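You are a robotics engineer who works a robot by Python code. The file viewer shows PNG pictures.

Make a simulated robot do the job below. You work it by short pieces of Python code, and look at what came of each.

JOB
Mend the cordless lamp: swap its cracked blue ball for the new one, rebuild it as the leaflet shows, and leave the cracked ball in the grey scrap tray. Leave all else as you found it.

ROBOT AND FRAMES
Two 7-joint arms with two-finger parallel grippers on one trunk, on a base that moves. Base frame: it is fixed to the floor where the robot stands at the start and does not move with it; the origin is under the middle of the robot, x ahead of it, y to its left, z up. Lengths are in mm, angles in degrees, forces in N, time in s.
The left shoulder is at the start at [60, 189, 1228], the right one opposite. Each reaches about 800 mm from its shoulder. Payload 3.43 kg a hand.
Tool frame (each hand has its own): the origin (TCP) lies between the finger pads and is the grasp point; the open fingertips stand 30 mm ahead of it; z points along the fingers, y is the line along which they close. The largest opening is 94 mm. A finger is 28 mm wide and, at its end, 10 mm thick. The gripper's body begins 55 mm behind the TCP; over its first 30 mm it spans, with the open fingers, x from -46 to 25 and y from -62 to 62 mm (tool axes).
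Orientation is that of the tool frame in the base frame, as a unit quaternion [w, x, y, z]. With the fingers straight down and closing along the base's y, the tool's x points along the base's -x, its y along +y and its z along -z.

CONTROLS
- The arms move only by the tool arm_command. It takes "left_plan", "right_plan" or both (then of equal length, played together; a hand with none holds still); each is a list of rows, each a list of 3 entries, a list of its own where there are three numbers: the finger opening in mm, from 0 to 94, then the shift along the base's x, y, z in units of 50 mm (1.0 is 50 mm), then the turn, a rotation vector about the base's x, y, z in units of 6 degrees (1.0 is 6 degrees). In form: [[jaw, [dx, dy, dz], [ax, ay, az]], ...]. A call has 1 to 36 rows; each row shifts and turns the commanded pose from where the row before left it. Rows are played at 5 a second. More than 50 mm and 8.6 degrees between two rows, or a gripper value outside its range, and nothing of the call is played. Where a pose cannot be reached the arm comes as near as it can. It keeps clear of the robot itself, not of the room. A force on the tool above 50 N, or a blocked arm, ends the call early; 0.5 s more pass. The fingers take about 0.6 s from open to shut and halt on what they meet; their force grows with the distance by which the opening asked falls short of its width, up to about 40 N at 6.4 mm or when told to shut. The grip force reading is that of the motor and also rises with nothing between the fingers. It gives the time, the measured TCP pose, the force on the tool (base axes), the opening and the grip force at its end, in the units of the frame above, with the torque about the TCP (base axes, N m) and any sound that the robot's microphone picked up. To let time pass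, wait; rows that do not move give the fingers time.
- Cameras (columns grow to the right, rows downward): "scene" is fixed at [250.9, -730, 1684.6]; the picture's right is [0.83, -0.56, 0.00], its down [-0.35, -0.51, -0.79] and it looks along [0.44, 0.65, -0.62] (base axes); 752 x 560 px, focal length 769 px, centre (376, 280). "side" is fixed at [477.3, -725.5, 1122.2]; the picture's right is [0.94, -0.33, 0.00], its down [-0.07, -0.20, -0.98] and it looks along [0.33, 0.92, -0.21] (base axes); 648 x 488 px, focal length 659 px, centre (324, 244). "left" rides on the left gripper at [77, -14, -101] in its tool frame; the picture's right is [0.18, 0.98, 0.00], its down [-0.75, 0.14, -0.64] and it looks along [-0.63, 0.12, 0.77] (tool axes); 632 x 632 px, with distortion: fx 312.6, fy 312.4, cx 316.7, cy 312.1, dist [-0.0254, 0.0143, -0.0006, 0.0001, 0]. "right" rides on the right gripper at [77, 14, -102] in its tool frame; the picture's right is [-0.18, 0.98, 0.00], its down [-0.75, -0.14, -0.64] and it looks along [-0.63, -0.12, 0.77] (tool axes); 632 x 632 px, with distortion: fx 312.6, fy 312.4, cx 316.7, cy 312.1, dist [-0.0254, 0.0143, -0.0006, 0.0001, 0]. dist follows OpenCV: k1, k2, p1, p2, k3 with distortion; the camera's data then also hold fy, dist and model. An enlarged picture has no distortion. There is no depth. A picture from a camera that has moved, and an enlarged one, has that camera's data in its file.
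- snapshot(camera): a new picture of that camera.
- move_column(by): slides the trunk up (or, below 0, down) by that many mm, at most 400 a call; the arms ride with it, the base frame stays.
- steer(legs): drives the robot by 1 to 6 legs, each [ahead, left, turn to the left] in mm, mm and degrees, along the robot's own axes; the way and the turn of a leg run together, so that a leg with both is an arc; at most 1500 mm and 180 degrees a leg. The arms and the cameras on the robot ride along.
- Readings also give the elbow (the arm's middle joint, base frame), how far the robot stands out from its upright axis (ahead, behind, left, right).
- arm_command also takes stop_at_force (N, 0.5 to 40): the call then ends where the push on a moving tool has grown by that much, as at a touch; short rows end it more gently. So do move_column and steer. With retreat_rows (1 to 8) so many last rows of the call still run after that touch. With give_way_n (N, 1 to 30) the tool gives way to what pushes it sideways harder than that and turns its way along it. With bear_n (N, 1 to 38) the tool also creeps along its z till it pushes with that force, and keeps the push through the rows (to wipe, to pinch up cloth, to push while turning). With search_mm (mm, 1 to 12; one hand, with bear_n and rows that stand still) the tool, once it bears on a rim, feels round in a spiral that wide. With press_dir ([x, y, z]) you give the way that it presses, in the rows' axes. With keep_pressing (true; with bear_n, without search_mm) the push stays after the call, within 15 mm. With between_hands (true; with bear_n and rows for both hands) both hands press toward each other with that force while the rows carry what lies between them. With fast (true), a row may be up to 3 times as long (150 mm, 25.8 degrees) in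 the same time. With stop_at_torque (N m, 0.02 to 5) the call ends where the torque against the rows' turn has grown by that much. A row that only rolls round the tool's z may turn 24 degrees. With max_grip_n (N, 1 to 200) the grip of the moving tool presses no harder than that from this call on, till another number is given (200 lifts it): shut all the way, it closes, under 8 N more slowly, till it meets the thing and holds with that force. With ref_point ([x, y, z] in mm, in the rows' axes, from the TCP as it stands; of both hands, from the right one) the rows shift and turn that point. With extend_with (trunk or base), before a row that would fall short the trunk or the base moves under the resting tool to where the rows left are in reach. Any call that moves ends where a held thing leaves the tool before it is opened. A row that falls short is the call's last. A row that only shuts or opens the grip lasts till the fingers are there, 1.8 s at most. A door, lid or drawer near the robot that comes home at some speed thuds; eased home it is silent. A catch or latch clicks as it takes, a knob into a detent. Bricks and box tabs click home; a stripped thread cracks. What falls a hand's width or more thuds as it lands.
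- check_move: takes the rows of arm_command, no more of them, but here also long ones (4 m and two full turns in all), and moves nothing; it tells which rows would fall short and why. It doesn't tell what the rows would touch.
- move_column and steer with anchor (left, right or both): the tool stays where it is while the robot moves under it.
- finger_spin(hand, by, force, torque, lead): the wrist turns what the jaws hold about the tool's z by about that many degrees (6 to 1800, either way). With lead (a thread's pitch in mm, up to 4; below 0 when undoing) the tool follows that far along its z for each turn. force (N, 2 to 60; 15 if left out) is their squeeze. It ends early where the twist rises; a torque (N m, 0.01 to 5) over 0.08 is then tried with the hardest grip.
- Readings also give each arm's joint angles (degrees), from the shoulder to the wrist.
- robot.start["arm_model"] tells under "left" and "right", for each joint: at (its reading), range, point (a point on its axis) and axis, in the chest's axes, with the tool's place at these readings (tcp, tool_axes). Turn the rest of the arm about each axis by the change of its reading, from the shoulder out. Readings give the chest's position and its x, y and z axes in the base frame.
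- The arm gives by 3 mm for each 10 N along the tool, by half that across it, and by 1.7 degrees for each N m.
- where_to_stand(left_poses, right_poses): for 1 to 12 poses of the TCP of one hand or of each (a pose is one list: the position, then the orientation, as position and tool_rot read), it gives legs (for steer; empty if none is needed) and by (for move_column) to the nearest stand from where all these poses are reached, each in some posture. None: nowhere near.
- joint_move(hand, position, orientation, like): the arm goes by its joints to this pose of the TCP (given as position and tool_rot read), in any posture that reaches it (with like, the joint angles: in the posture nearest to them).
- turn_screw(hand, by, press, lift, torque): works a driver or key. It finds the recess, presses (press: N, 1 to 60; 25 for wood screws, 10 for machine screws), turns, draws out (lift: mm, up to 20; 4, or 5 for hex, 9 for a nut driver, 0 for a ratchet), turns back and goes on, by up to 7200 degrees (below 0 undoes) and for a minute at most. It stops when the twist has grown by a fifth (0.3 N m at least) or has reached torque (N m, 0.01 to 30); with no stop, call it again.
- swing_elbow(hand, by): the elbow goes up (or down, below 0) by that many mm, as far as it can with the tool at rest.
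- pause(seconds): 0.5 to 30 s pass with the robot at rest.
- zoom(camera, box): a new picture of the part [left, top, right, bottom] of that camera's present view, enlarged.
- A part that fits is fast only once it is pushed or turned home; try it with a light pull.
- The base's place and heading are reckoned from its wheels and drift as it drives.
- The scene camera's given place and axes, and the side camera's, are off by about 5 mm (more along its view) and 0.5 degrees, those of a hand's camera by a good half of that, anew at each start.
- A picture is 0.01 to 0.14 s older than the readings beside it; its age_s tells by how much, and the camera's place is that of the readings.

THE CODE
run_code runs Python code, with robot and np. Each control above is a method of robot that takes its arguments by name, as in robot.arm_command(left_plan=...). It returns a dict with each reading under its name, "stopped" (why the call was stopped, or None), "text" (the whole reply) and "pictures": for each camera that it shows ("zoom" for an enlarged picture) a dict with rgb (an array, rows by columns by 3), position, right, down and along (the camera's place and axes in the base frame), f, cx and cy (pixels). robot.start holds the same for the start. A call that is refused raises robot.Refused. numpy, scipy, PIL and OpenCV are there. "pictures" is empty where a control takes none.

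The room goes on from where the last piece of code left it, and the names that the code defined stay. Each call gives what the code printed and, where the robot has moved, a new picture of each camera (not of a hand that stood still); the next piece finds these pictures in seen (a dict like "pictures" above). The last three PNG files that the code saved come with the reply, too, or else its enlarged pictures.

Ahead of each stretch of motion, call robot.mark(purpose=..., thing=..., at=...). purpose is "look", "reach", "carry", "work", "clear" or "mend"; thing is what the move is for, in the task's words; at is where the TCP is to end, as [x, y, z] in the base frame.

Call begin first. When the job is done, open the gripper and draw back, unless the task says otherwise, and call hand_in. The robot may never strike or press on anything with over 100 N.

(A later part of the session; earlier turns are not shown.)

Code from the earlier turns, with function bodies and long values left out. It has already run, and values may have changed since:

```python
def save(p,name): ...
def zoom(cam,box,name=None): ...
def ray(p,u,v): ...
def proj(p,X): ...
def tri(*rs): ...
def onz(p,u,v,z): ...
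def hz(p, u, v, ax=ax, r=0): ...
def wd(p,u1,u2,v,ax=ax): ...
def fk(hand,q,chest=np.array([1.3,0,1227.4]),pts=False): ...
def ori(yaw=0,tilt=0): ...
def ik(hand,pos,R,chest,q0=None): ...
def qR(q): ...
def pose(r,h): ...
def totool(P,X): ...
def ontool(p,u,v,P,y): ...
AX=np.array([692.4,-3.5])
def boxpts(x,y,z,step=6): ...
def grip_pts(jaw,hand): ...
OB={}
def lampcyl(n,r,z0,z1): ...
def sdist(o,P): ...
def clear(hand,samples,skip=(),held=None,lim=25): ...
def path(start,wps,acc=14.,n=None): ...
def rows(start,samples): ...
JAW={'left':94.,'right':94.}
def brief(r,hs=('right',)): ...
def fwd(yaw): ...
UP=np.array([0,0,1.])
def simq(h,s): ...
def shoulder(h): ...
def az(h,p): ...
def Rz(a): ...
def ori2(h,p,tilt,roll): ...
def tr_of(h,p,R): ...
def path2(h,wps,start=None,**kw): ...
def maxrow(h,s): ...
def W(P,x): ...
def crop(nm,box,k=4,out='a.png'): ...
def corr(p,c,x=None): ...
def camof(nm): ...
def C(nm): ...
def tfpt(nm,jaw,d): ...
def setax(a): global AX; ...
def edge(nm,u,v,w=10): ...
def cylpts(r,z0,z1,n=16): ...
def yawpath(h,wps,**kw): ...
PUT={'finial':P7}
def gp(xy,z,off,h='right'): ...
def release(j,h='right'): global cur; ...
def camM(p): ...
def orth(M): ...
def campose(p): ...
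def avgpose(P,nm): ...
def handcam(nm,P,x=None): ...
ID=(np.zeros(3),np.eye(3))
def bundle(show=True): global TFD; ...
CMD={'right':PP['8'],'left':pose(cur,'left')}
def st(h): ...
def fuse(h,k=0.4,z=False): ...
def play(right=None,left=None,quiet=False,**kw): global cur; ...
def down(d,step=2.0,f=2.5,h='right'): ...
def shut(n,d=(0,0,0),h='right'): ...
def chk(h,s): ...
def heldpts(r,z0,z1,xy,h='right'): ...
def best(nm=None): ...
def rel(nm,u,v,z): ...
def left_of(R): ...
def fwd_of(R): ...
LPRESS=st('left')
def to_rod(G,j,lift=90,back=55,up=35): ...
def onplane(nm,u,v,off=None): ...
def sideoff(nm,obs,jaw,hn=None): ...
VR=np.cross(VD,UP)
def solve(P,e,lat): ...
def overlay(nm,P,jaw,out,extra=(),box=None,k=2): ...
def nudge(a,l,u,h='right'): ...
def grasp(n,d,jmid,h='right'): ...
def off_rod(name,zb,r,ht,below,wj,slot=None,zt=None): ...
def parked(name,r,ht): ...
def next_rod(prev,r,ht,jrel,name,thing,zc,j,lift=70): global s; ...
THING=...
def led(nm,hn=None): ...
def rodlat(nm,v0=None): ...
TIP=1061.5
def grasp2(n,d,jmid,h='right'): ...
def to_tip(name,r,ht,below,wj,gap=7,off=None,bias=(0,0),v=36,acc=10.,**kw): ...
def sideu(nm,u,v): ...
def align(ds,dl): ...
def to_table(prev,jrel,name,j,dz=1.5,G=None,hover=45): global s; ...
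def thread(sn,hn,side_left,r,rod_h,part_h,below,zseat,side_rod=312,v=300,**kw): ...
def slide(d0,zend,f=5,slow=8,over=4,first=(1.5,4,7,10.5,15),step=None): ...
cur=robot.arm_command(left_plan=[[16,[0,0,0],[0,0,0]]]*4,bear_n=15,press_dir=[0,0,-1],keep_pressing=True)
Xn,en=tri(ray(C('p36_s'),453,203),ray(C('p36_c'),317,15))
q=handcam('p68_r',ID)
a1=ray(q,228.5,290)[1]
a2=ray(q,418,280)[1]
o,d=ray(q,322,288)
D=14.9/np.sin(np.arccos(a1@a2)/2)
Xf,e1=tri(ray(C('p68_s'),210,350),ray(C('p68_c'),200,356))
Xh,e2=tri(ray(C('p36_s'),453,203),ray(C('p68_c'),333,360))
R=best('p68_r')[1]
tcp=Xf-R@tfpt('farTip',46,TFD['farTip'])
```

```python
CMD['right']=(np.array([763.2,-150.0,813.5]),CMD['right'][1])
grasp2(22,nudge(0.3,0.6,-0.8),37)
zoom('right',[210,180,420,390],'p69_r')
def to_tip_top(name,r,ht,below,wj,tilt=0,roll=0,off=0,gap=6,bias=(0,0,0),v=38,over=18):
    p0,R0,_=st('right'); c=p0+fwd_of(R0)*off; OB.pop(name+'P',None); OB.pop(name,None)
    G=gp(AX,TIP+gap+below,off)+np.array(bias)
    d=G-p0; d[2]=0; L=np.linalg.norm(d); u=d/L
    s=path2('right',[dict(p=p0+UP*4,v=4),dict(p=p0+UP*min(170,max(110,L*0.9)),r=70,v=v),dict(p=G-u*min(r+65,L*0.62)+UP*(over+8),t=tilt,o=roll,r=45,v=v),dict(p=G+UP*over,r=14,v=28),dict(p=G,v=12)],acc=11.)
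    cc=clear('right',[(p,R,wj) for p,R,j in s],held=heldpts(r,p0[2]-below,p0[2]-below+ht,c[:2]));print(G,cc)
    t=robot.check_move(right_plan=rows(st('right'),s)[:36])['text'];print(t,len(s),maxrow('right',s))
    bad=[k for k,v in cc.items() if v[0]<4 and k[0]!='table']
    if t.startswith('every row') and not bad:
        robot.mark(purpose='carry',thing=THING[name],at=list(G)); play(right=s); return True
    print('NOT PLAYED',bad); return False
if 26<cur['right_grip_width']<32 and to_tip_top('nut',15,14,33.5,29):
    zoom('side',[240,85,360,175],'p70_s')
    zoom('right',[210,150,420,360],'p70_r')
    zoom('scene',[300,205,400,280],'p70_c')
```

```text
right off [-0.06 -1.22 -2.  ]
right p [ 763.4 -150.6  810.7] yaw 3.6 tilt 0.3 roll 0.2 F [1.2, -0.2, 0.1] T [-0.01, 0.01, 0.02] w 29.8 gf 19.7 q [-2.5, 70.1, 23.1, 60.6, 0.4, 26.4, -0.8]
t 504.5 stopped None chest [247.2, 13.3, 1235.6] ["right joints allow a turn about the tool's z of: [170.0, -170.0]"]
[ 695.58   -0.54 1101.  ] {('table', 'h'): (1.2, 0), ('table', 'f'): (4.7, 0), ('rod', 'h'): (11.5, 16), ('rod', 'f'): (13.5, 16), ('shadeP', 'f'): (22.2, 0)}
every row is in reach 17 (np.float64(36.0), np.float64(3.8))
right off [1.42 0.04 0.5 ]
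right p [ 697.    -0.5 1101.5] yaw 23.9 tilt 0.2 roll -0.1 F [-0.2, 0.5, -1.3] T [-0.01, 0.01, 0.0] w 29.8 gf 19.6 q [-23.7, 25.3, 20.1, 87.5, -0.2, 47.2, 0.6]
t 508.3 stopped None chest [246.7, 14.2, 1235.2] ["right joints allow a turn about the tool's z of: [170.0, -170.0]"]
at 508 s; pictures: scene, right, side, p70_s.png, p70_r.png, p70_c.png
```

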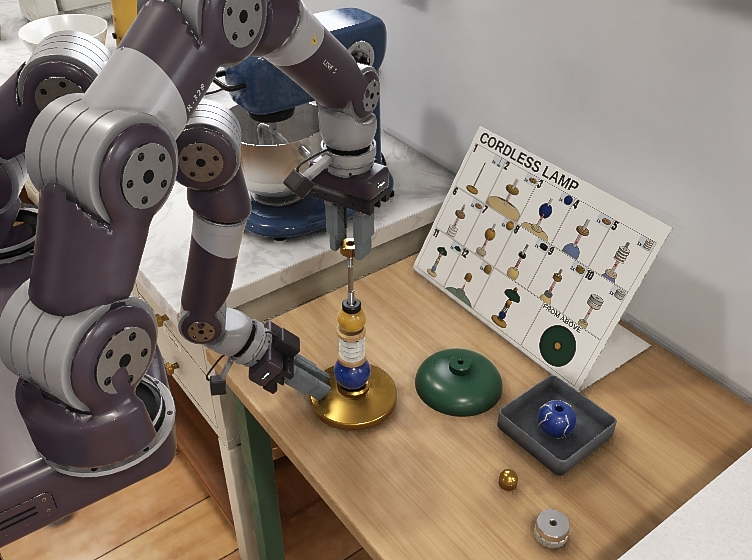

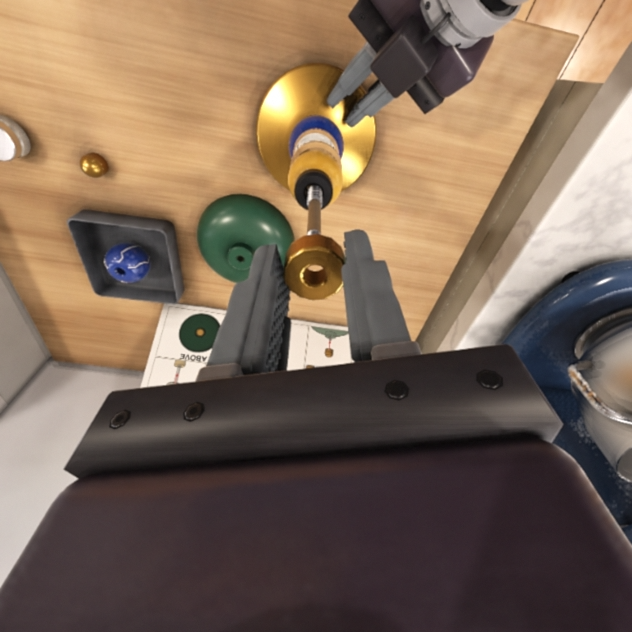

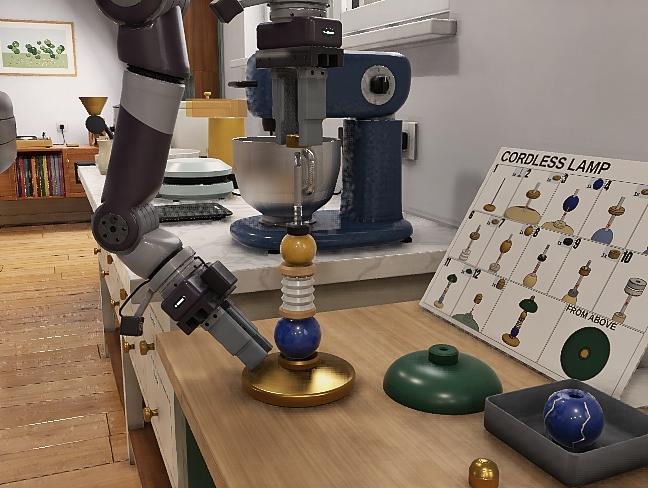

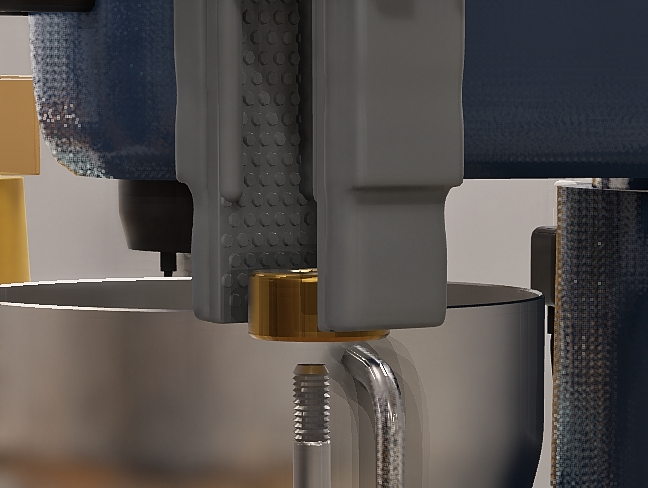

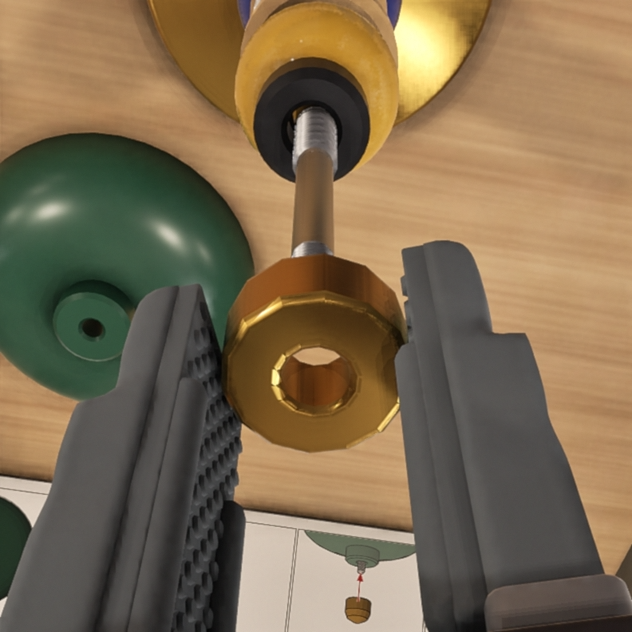

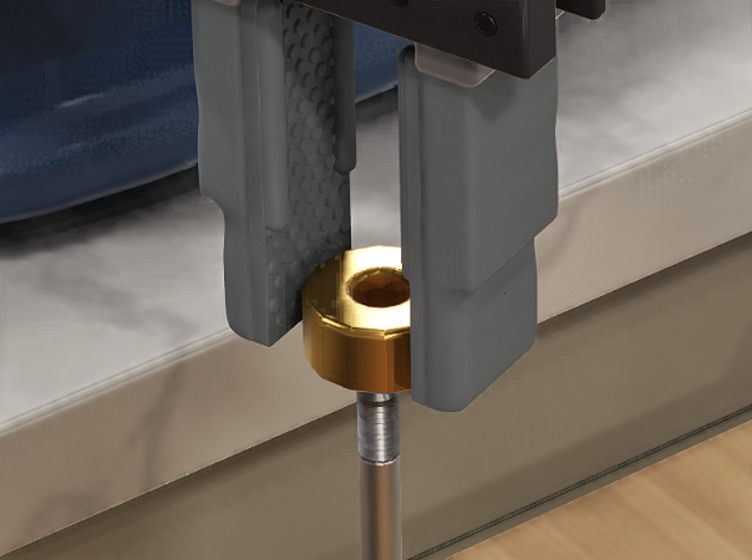

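```python
X1,d1=rel('p70_r',313,245,1047.5);X2,d2=rel('p70_r',315,380,1081.5);X3,d3=rel('p70_r',315.5,152,999.5)
l_=left_of(st('right')[1]); ds=sideu('p70_s',312,365)[0]-sideu('p70_s',319,335)[0]
a,l=align(ds,(d1-d2)@l_)
zb=sideu('p70_s',319,340)[1]; below=st('right')[0][2]-zb; print(zb,below)
robot.mark(purpose='carry',thing=THING['nut'],at=[*AX,985.4+below])
slide(nudge(a*0.85,l*0.85,0),985.4+below,f=5,over=5,slow=18,first=(0.3,1.5,4,7,10.5,15))
zoom('side',[242,150,362,240],'p71_s')
zoom('right',[210,190,420,400],'p71_r')
```

```text
world [ 690.52   -2.47 1047.5 ] ahead -6.30 left 0.43
world [ 696.57   -0.48 1081.5 ] ahead 0.03 left -0.19
world [691.33  -2.08 999.5 ] ahead -5.40 left 0.46
rod is ahead -1.46 left 0.65 of the part
1066.9236581986693 34.27634180133077
right off [-0.39  0.93 77.62]
right p [ 694.4    0.4 1093.6] yaw 23.9 tilt 0.2 roll -0.2 F [1.4, -1.3, 0.0] T [0.01, 0.0, 0.02] w 29.8 gf 19.3 q [-24.0, 25.5, 20.8, 88.0, -0.3, 45.9, 0.9]
t 510.0 stopped stopped in row 6 (right hand): the force on the tool changed by as much as was asked; the commanded pose now lies on the row's line, as far along as the tool got chest [246.5, 14.2, 1235.2] ["right joints allow a turn about the tool's z of: [170.0, -170.0]", "stopped in row 6 (right hand): the force on the tool changed by as much as was asked; the commanded pose now lies on the row's line, as far along as the tool got"]
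at 510 s; pictures: scene, right, side, p71_s.png, p71_r.png
```

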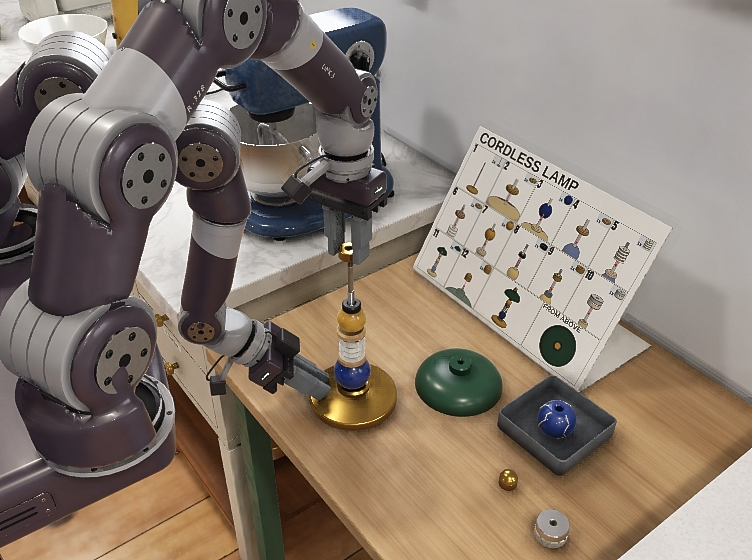

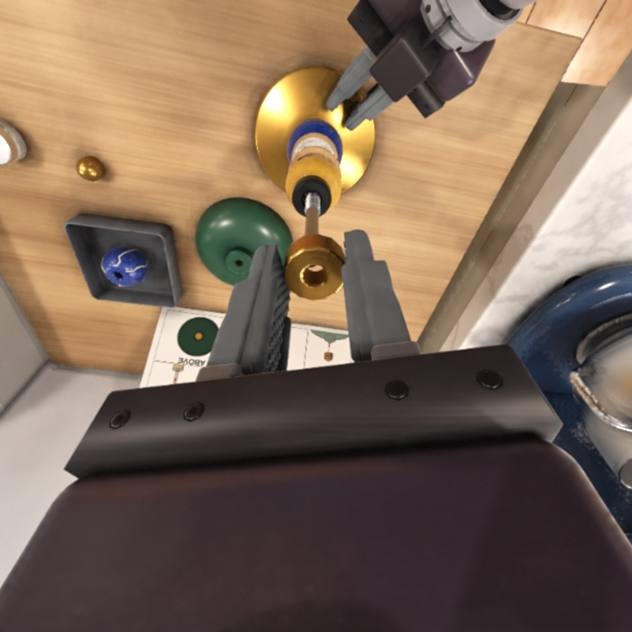

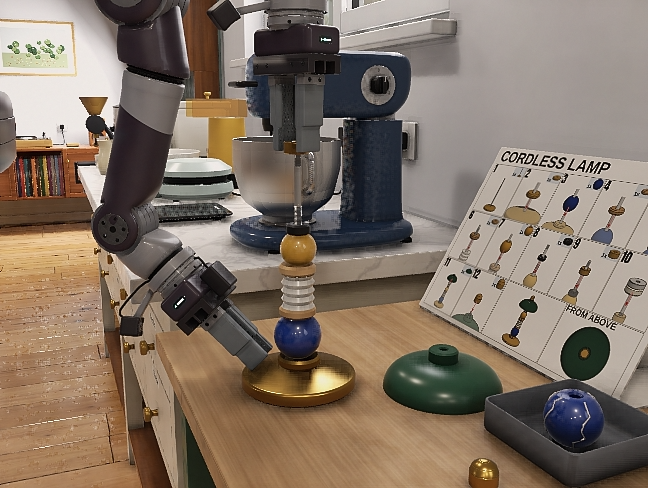

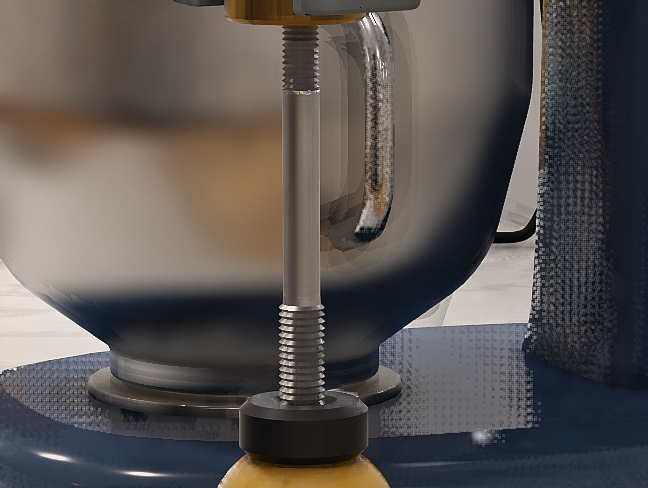

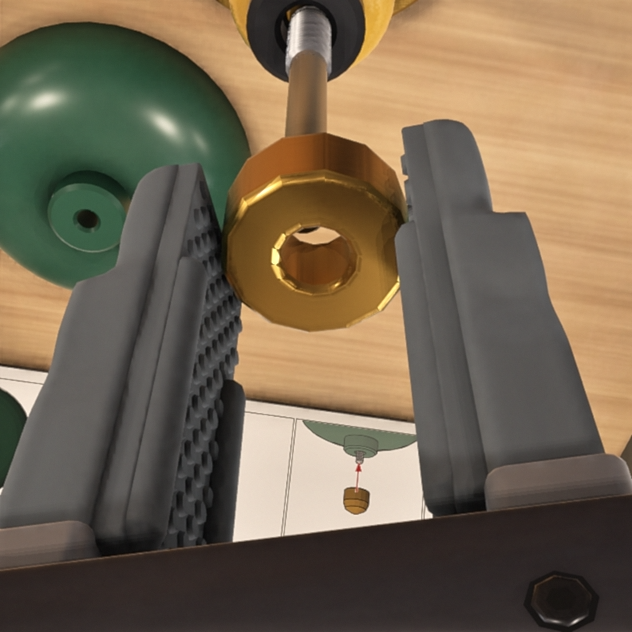

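```python
X1,d1=rel('p71_r',305.5,130,1038);X2,d2=rel('p71_r',315,260,1074);X3,d3=rel('p71_r',308,55,999.5)
ds=sideu('p71_s',301,40)[0]-sideu('p71_s',295,15)[0]
a,l=align(ds,(d1-d2)@l_)
slide(nudge(a*0.7,l*0.7,0),985.4+below,f=6,over=5,slow=18,first=(-0.7,0,1.5,3.5,6,10,15))
zoom('side',[242,150,362,240],'p72_s')
zoom('right',[210,190,420,400],'p72_r')
```

```text
world [ 690.72   -2.74 1038.  ] ahead -4.67 left -1.35
world [ 694.42    0.16 1074.  ] ahead -0.11 left -0.19
world [691.96  -2.5  999.5 ] ahead -3.43 left -1.63
rod is ahead 0.64 left -1.14 of the part
right off [-0.07  1.1  11.72]
right p [ 695.3    0.4 1027.7] yaw 23.7 tilt 0.6 roll -0.5 F [1.3, -2.0, -1.7] T [-0.04, -0.07, -0.01] w 29.8 gf 19.2 q [-24.0, 31.6, 24.7, 86.8, -0.9, 37.1, 1.4]
t 515.0 stopped stopped in row 17 (right hand): the force on the tool changed by as much as was asked; the commanded pose now lies on the row's line, as far along as the tool got chest [247.1, 13.9, 1235.2] ["right joints allow a turn about the tool's z of: [170.0, -170.0]", "stopped in row 17 (right hand): the force on the tool changed by as much as was asked; the commanded pose now lies on the row's line, as far along as the tool got"]
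at 515 s; pictures: scene, right, side, p72_s.png, p72_r.png
```

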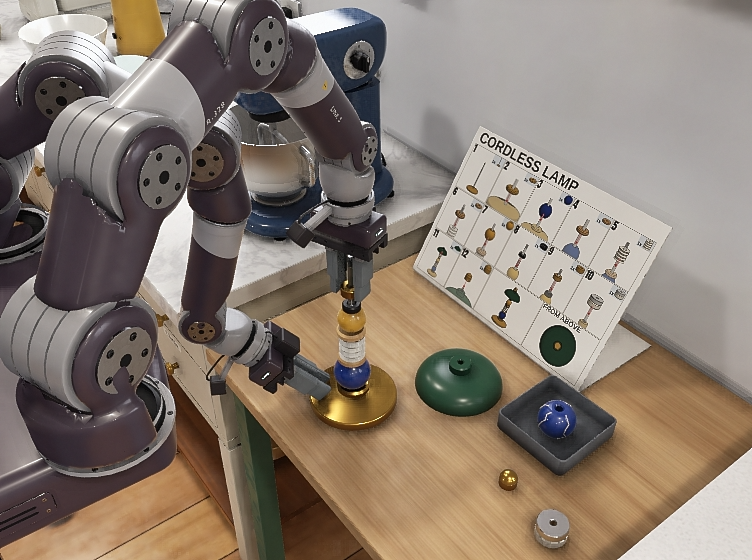

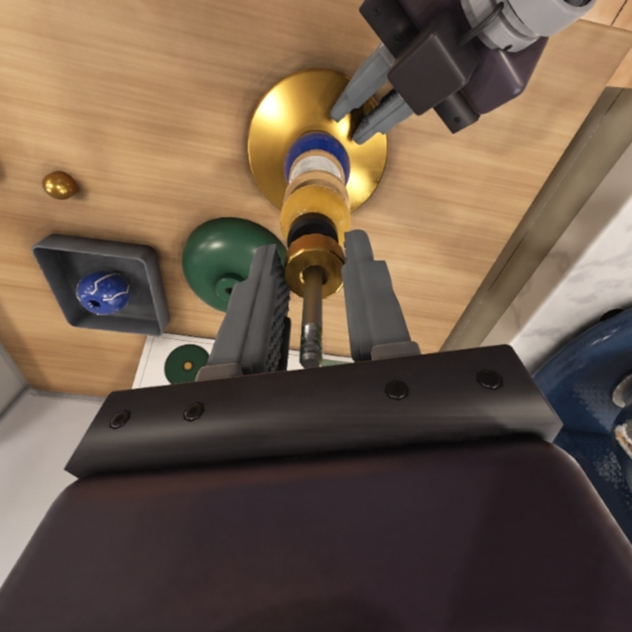

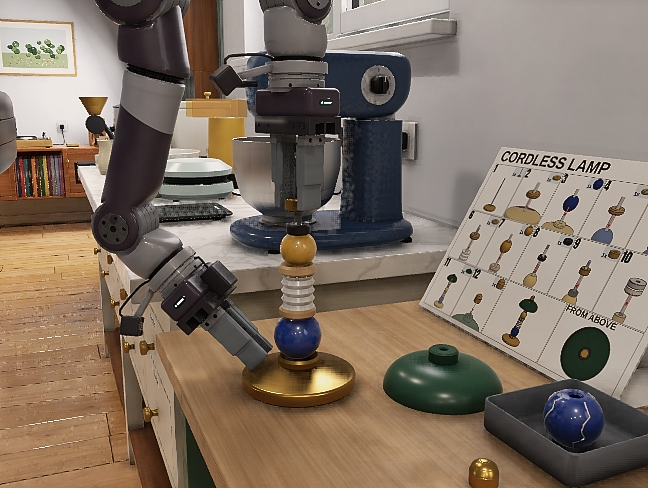

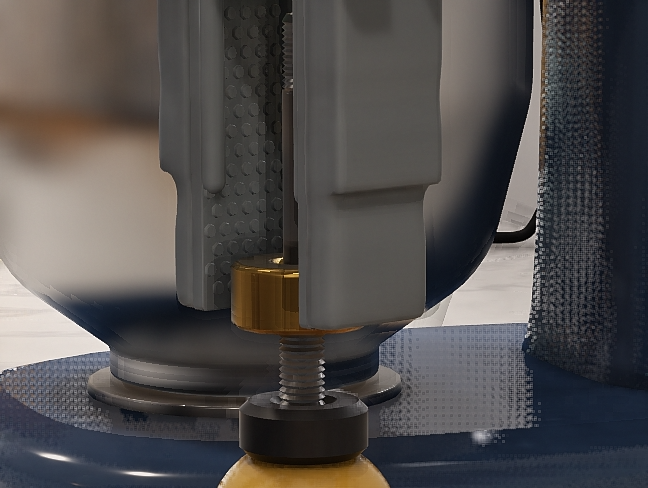

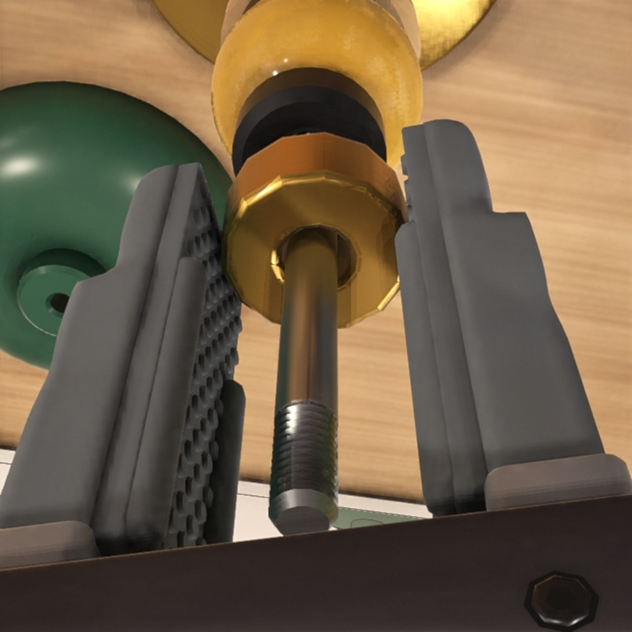

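```python
p,R,j=st('right'); Rt=ori(24,0); q=p+[0.4,-0.9,0]
play(right=[(q-UP*z,orth(R*(1-t)+Rt*t),0.) for z,t in zip((0,1.2,2.5,4,5.5,7,8.5,10,11.5),(.5,1,1,1,1,1,1,1,1))],stop_at_force=9)
zoom('side',[242,150,362,240],'p73_s')
zoom('right',[210,190,420,400],'p73_r')
print(sideu('p73_s',280,372))
```

```text
right off [ 0.36 -0.34  2.2 ]
right p [ 696.1   -1.5 1018.4] yaw 24.2 tilt 0.3 roll 0.2 F [0.3, -2.6, 5.7] T [-0.08, 0.03, 0.01] w 29.7 gf 19.5 q [-23.5, 32.4, 25.4, 86.7, 0.4, 35.3, -0.6]
t 517.2 stopped None chest [246.2, 13.9, 1235.4] ["right joints allow a turn about the tool's z of: [170.0, -170.0]"]
(np.float64(-5.164165925409075), np.float64(984.5798164858987))
at 517 s; pictures: scene, right, side, p73_s.png, p73_r.png
```

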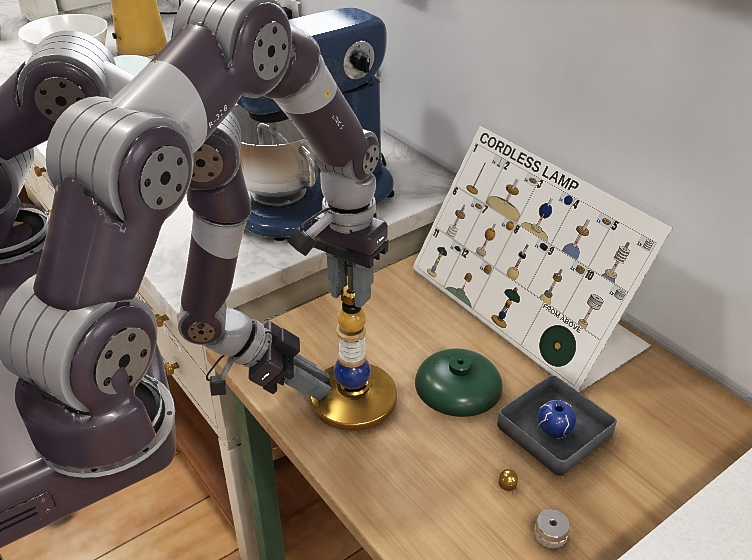

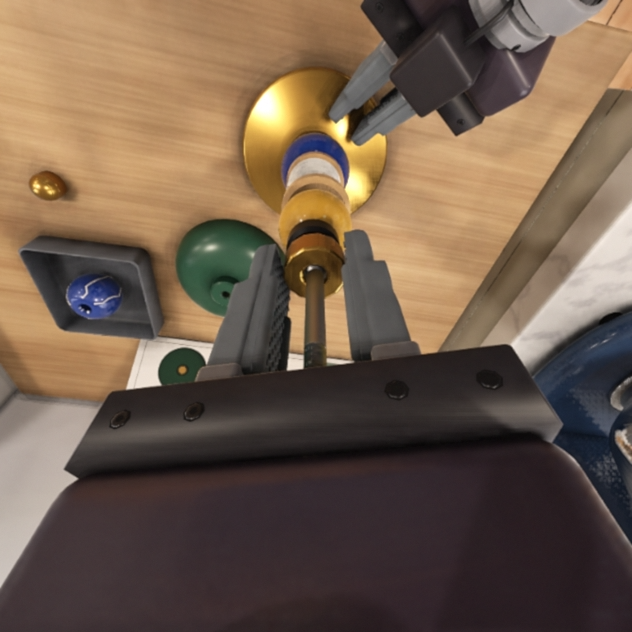

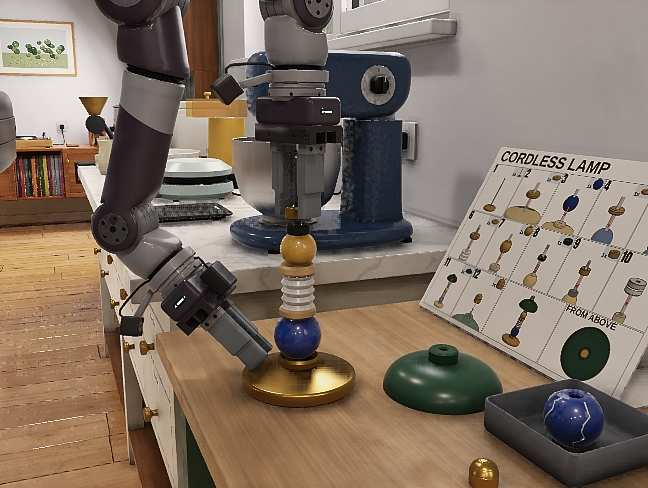

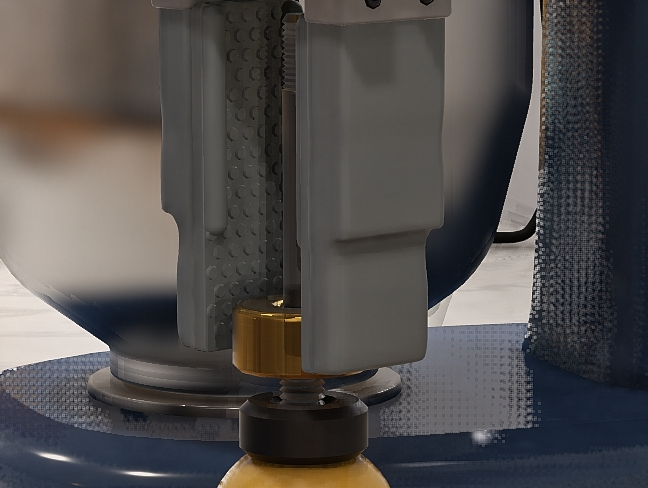

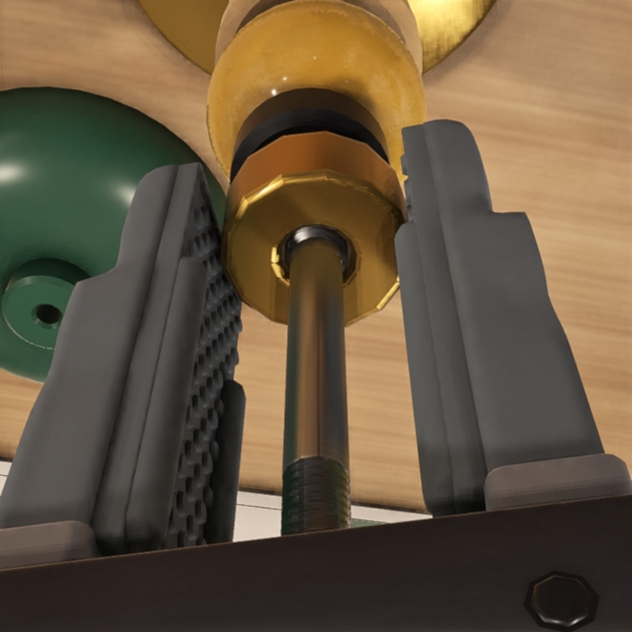

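```python
p,R,j=st('right')
robot.mark(purpose='work',thing='screw the brass nut on',at=[*AX,1012])
play(right=[(p+[0,-0.3,0.8],R,0.)])
cur=robot.finger_spin(hand='right',by=1500,force=15,torque=0.3,lead=1.5); brief(cur,('right','left'))
zoom('side',[242,150,362,240],'p74_s')
zoom('right',[210,190,420,400],'p74_r')
```

```text
right off [0.22 0.1  0.52]
right p [ 696.1   -1.5 1018.4] yaw 24.2 tilt 0.4 roll 0.3 F [-1.6, -1.1, 4.2] T [-0.04, 0.03, 0.01] w 29.7 gf 19.2 q [-23.4, 32.4, 25.4, 86.7, 0.5, 35.3, -0.8]
t 517.6 stopped None chest [246.2, 14.2, 1235.1] ["right joints allow a turn about the tool's z of: [170.0, -170.0]"]
right p [ 695.6   -2.3 1015.2] yaw -126.1 tilt 0.6 roll 0.4 F [-0.3, 0.0, -0.5] T [0.05, -0.01, -0.03] w 47.0 gf 0.0 q [-23.8, 31.3, 29.1, 83.5, -1.0, 36.4, 151.3]
left p [638.   29.4 829.6] yaw -27.9 tilt 45.7 roll 0.2 F [-1.2, 0.5, 13.8] T [-0.13, -0.01, -0.02] w 16.1 gf 0.1 q [-27.8, 53.0, 57.1, 84.7, -0.4, -60.5, -0.5]
t 579.6 stopped None chest [246.8, 14.2, 1235.2] ['fingers rolled: 1050.0', 'strokes: 7']
at 580 s; pictures: scene, right, side, p74_s.png, p74_r.png
```

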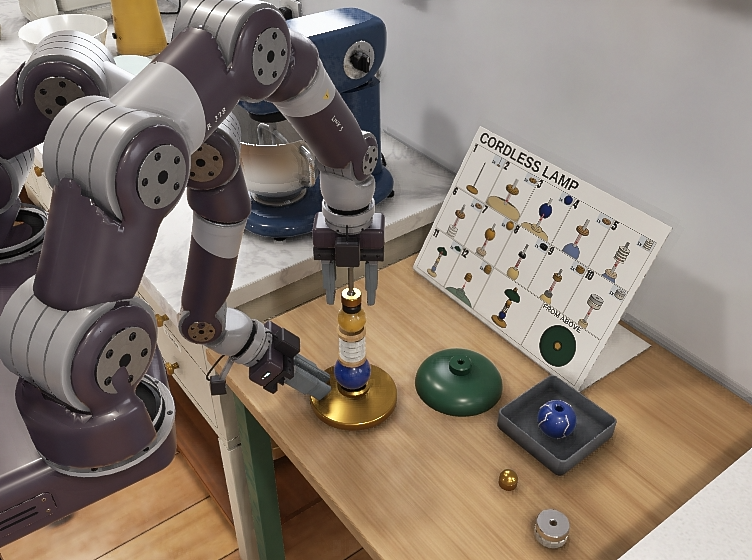

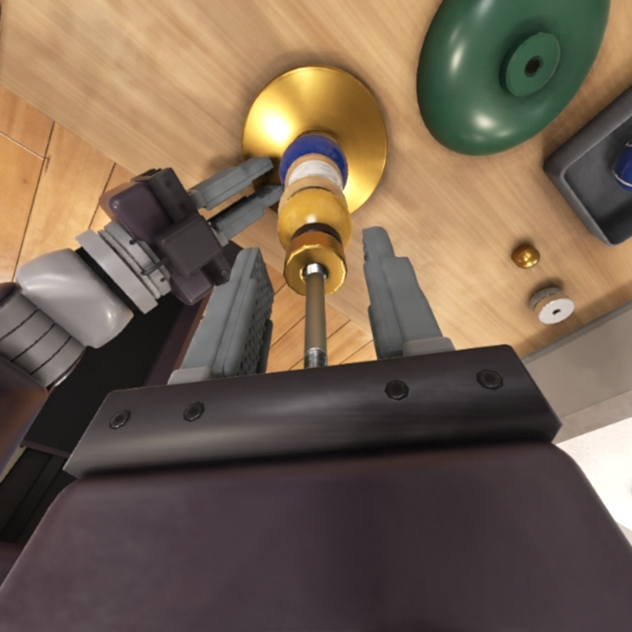

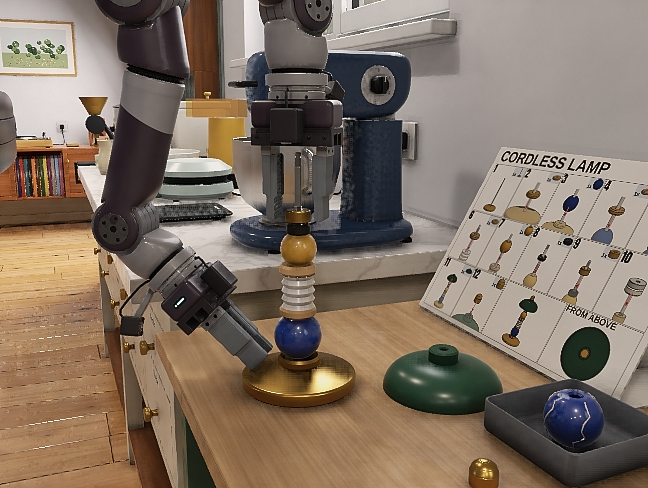

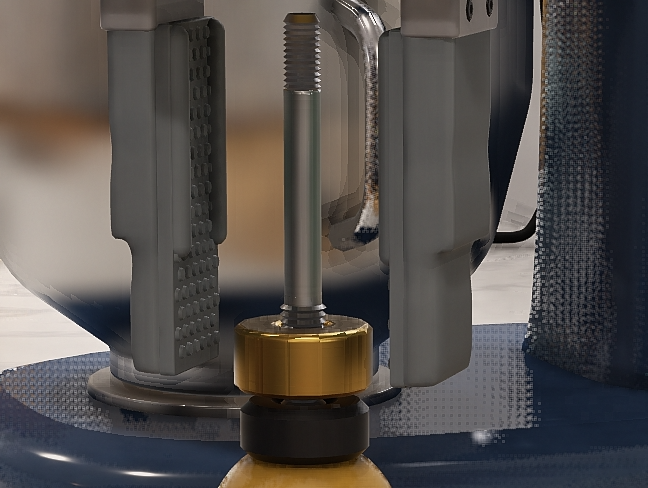

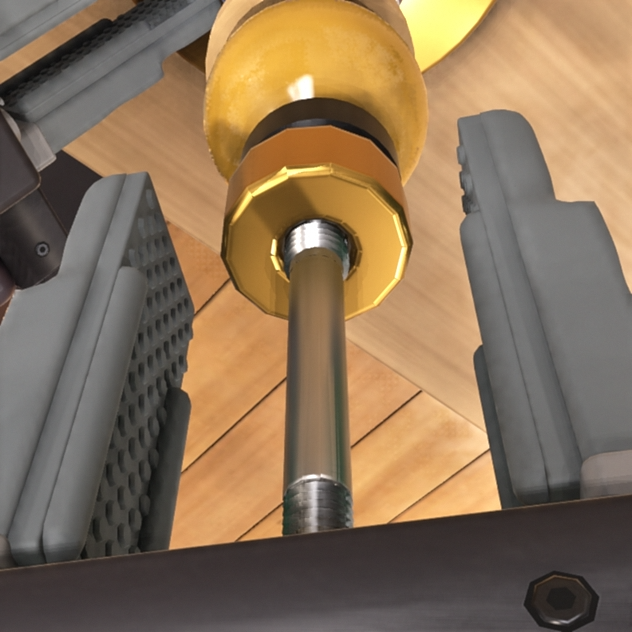

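```python
cur=robot.finger_spin(hand='right',by=720,force=15,torque=0.3,lead=1.5); brief(cur,('right','left'))
zoom('side',[252,145,344,237],'p75_s')
zoom('left',[180,140,440,300],'a')
```

```text
right p [ 695.3   -1.3 1014. ] yaw 31.2 tilt 0.3 roll -0.2 F [0.3, 0.2, -0.2] T [-0.01, -0.01, 0.03] w 46.3 gf 0.0 q [-23.6, 31.2, 29.6, 83.3, -0.5, 36.1, -6.7]
left p [637.4  31.8 829.7] yaw -27.9 tilt 45.7 roll 0.2 F [-1.4, 0.7, 14.5] T [-0.17, -0.03, -0.01] w 16.1 gf 0.5 q [-27.8, 53.0, 57.2, 84.6, -0.4, -60.5, -0.5]
t 638.6 stopped the twist at the wrist rose to the torque asked for chest [246.8, 14.2, 1235.2] ['fingers rolled: 582.0', 'strokes: 6', 'stopped: the twist at the wrist rose to the torque asked for']
at 639 s; pictures: scene, right, side, p75_s.png, a.png
```

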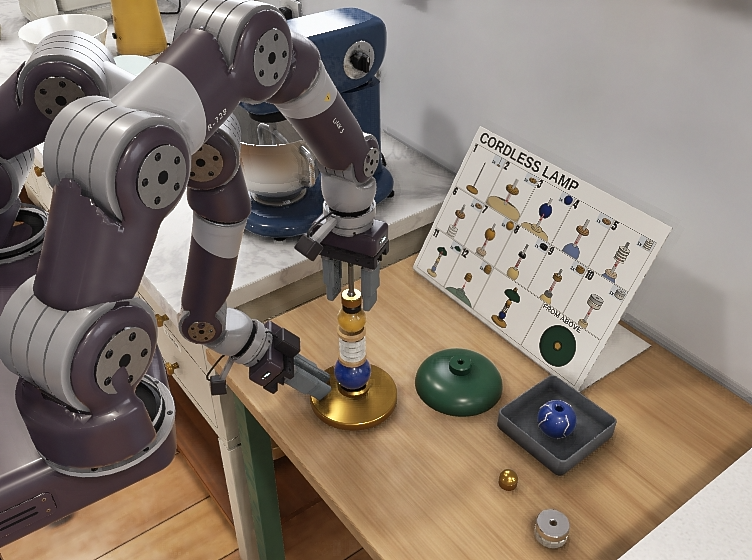

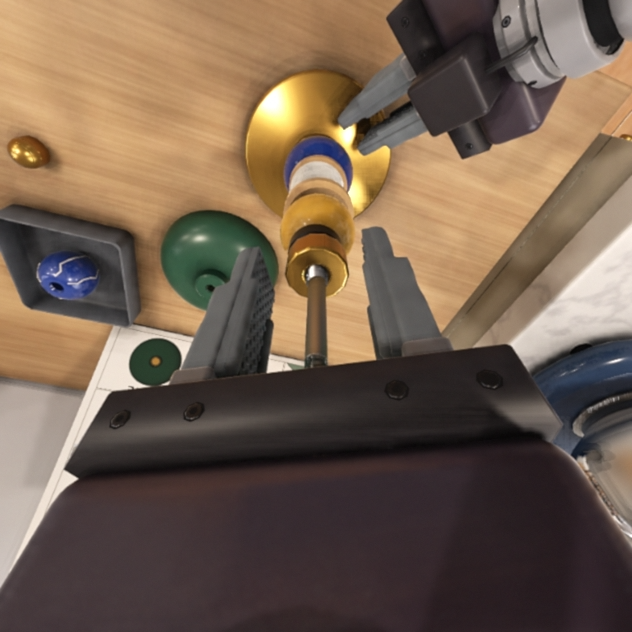

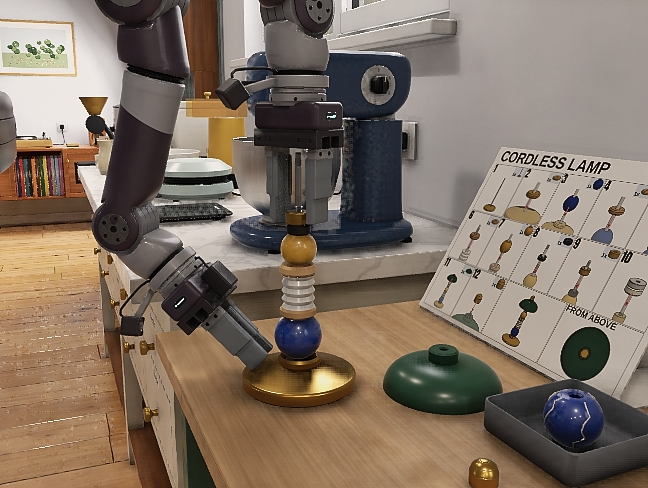

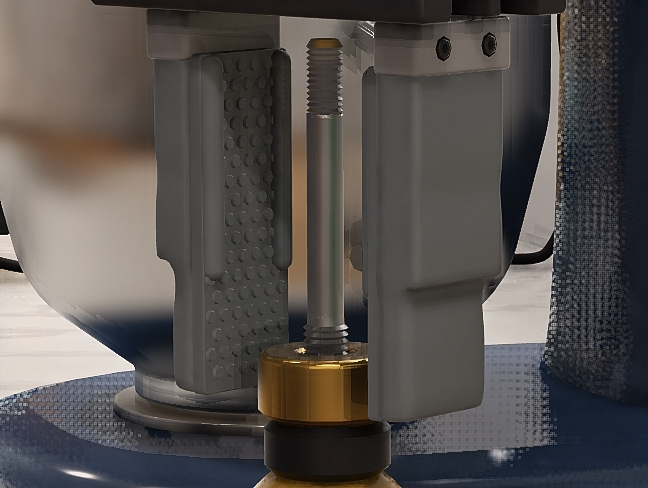

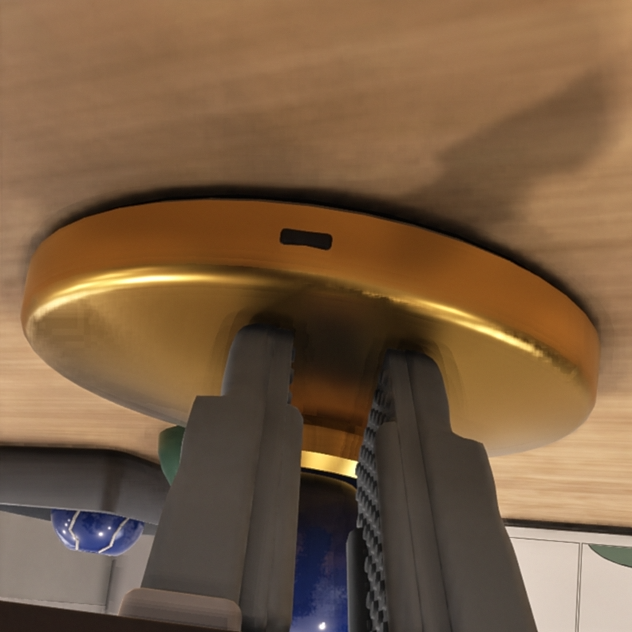

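```python
print(sideu('p75_s',324.5,45)); setax(AX+VR[:2]*sideu('p75_s',324.5,45)[0])
lampcyl('nut',15,979.4,993.4)
CMD['right']=((pose(cur,'right')[0]+np.array([695.7,-1.5,1013.3]))/2,pose(cur,'right')[1]); JAW['right']=46.3
def to_table_top(prev,name,j,G,rise,tilt=0,roll=0,hover=70):
    p0,R0,_=st('right'); d=G-p0; d[2]=0; u=d/np.linalg.norm(d)
    robot.mark(purpose='reach',thing=THING[name],at=list(G))
    s=path2('right',[dict(p=p0+UP*(rise+25),r=25,v=32),dict(p=G-u*40+UP*(p0[2]+rise-G[2]-70),t=tilt,o=roll,j=j,r=70),dict(p=G+UP*hover,r=35),dict(p=G,v=20)])
    c=clear('right',s);print(G,c)
    t=robot.check_move(right_plan=rows(st('right'),s)[:36])['text'];print(t,len(s),maxrow('right',s))
    bad=[k for k,v in c.items() if v[0]<3.5 and k[0]!='table']
    if t.startswith('every row') and not bad: play(right=s); return True
    print('NOT PLAYED',bad); return False
if to_table_top('nut','module',60,PUT['module'][0]+UP*2.5,85):
    zoom('right',[210,180,420,390],'p76_r')
```

```text
(np.float64(0.39075873634431485), np.float64(1060.4308361199378))
[ 779.46 -360.4   814.3 ] {('table', 'f'): (3.8, 20), ('nut', 'f'): (7.8, 0), ('moduleP', 'f'): (8.0, 19), ('rod', 'b'): (14.9, 0), ('black', 'f'): (15.2, 0), ('rod', 'f'): (17.7, 0)}
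every row is in reach 21 (np.float64(41.3), np.float64(6.3))
right off [ 1.74  1.   -1.7 ]
right p [ 781.2 -359.4  812.6] yaw -21.4 tilt 0.3 roll -0.3 F [0.5, 0.2, -0.1] T [0.03, -0.02, 0.02] w 60.0 gf 0.0 q [21.9, 80.2, 17.5, 43.1, -0.3, 39.3, 0.4]
t 643.5 stopped None chest [247.8, 12.5, 1234.3] ["right joints allow a turn about the tool's z of: [170.0, -170.0]"]
at 643 s; pictures: scene, right, side, p76_r.png
```

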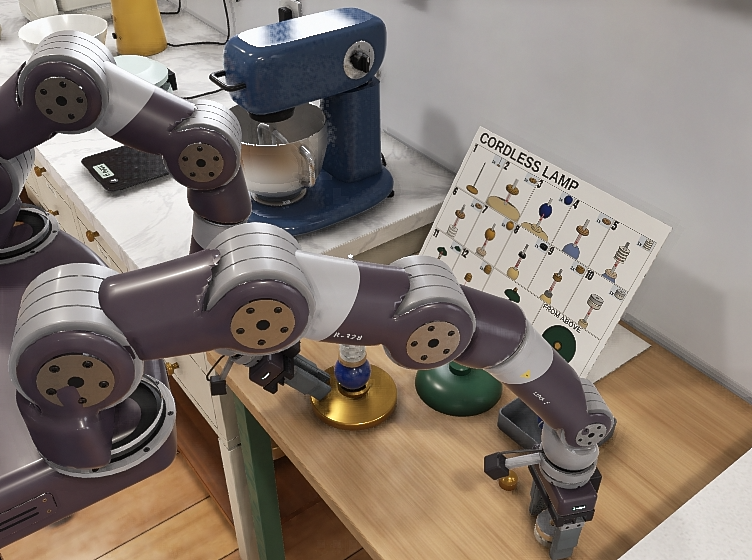

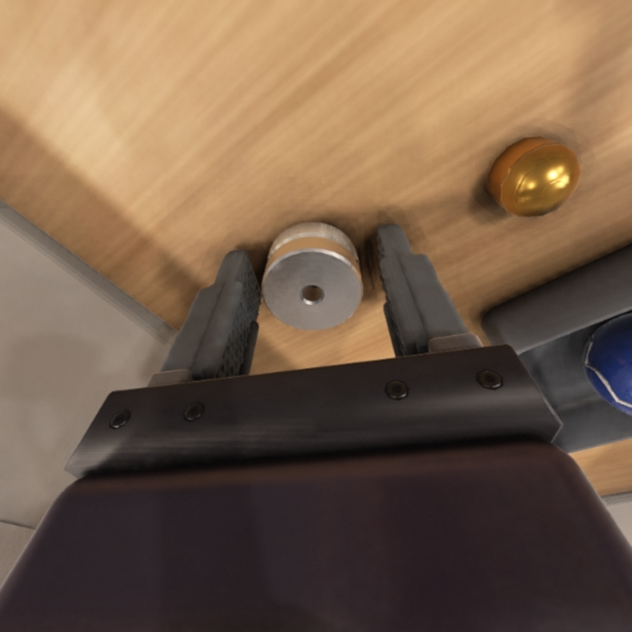

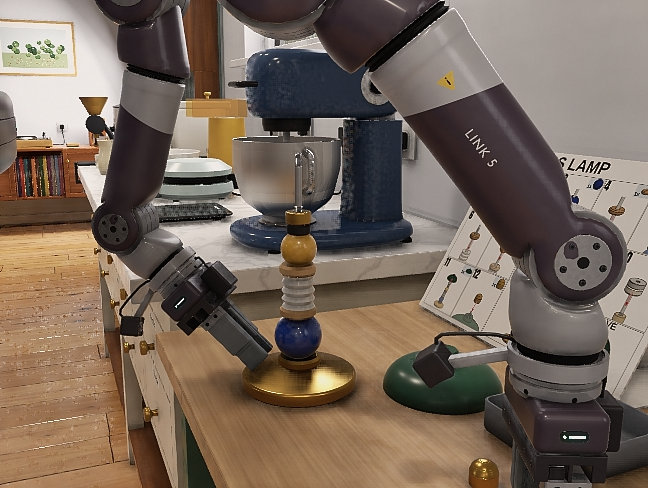

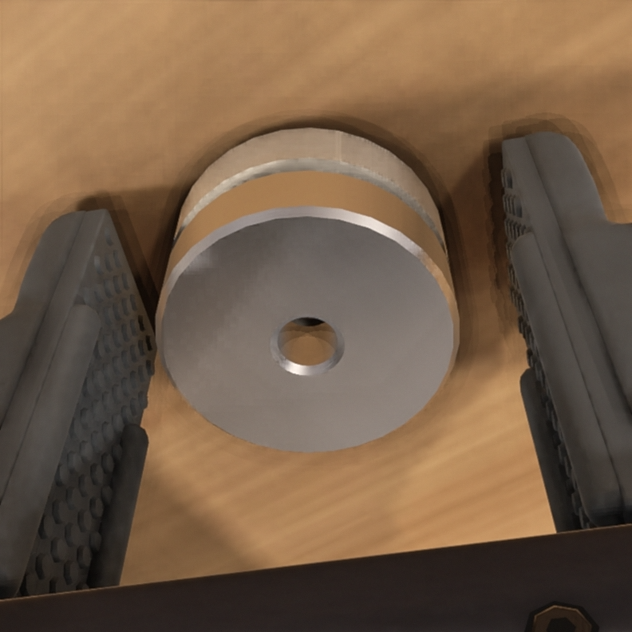

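```python
grasp2(28,nudge(0,-1.1,0),51)
zoom('right',[210,180,420,390],'p77_r')
if 42<cur['right_grip_width']<47 and to_tip_top('module',22,28,33.5,45,bias=(-0.4,-0.3,0)):
    zoom('side',[240,85,360,175],'p78_s')
    zoom('right',[210,150,420,360],'p78_r')
    zoom('scene',[300,205,400,280],'p78_c')
```

```text
right off [-1.25  1.02 -1.42]
right p [ 778.5 -360.   812.2] yaw -21.4 tilt 0.4 roll -0.2 F [0.0, -0.7, -0.2] T [0.0, 0.03, 0.02] w 44.9 gf 23.7 q [22.0, 80.1, 17.6, 43.2, -0.2, 39.3, 0.1]
t 644.7 stopped None chest [247.8, 12.5, 1234.3] ["right joints allow a turn about the tool's z of: [170.0, -170.0]"]
[ 695.55   -0.96 1101.  ] {('table', 'h'): (2.4, 0), ('table', 'f'): (5.9, 0), ('rod', 'h'): (17.7, 20), ('rod', 'f'): (19.9, 20)}
every row is in reach 21 (np.float64(36.4), np.float64(4.9))
right off [-0.25 -2.54  0.1 ]
right p [ 695.3   -3.5 1101.1] yaw 24.5 tilt 0.4 roll -0.4 F [-0.4, -0.4, 0.0] T [-0.02, 0.01, 0.01] w 44.4 gf 22.8 q [-23.4, 22.1, 25.2, 85.1, -0.4, 47.5, -0.2]
t 649.3 stopped None chest [246.1, 14.5, 1234.5] ["right joints allow a turn about the tool's z of: [170.0, -170.0]"]
at 649 s; pictures: scene, right, side, p78_s.png, p78_r.png, p78_c.png
```

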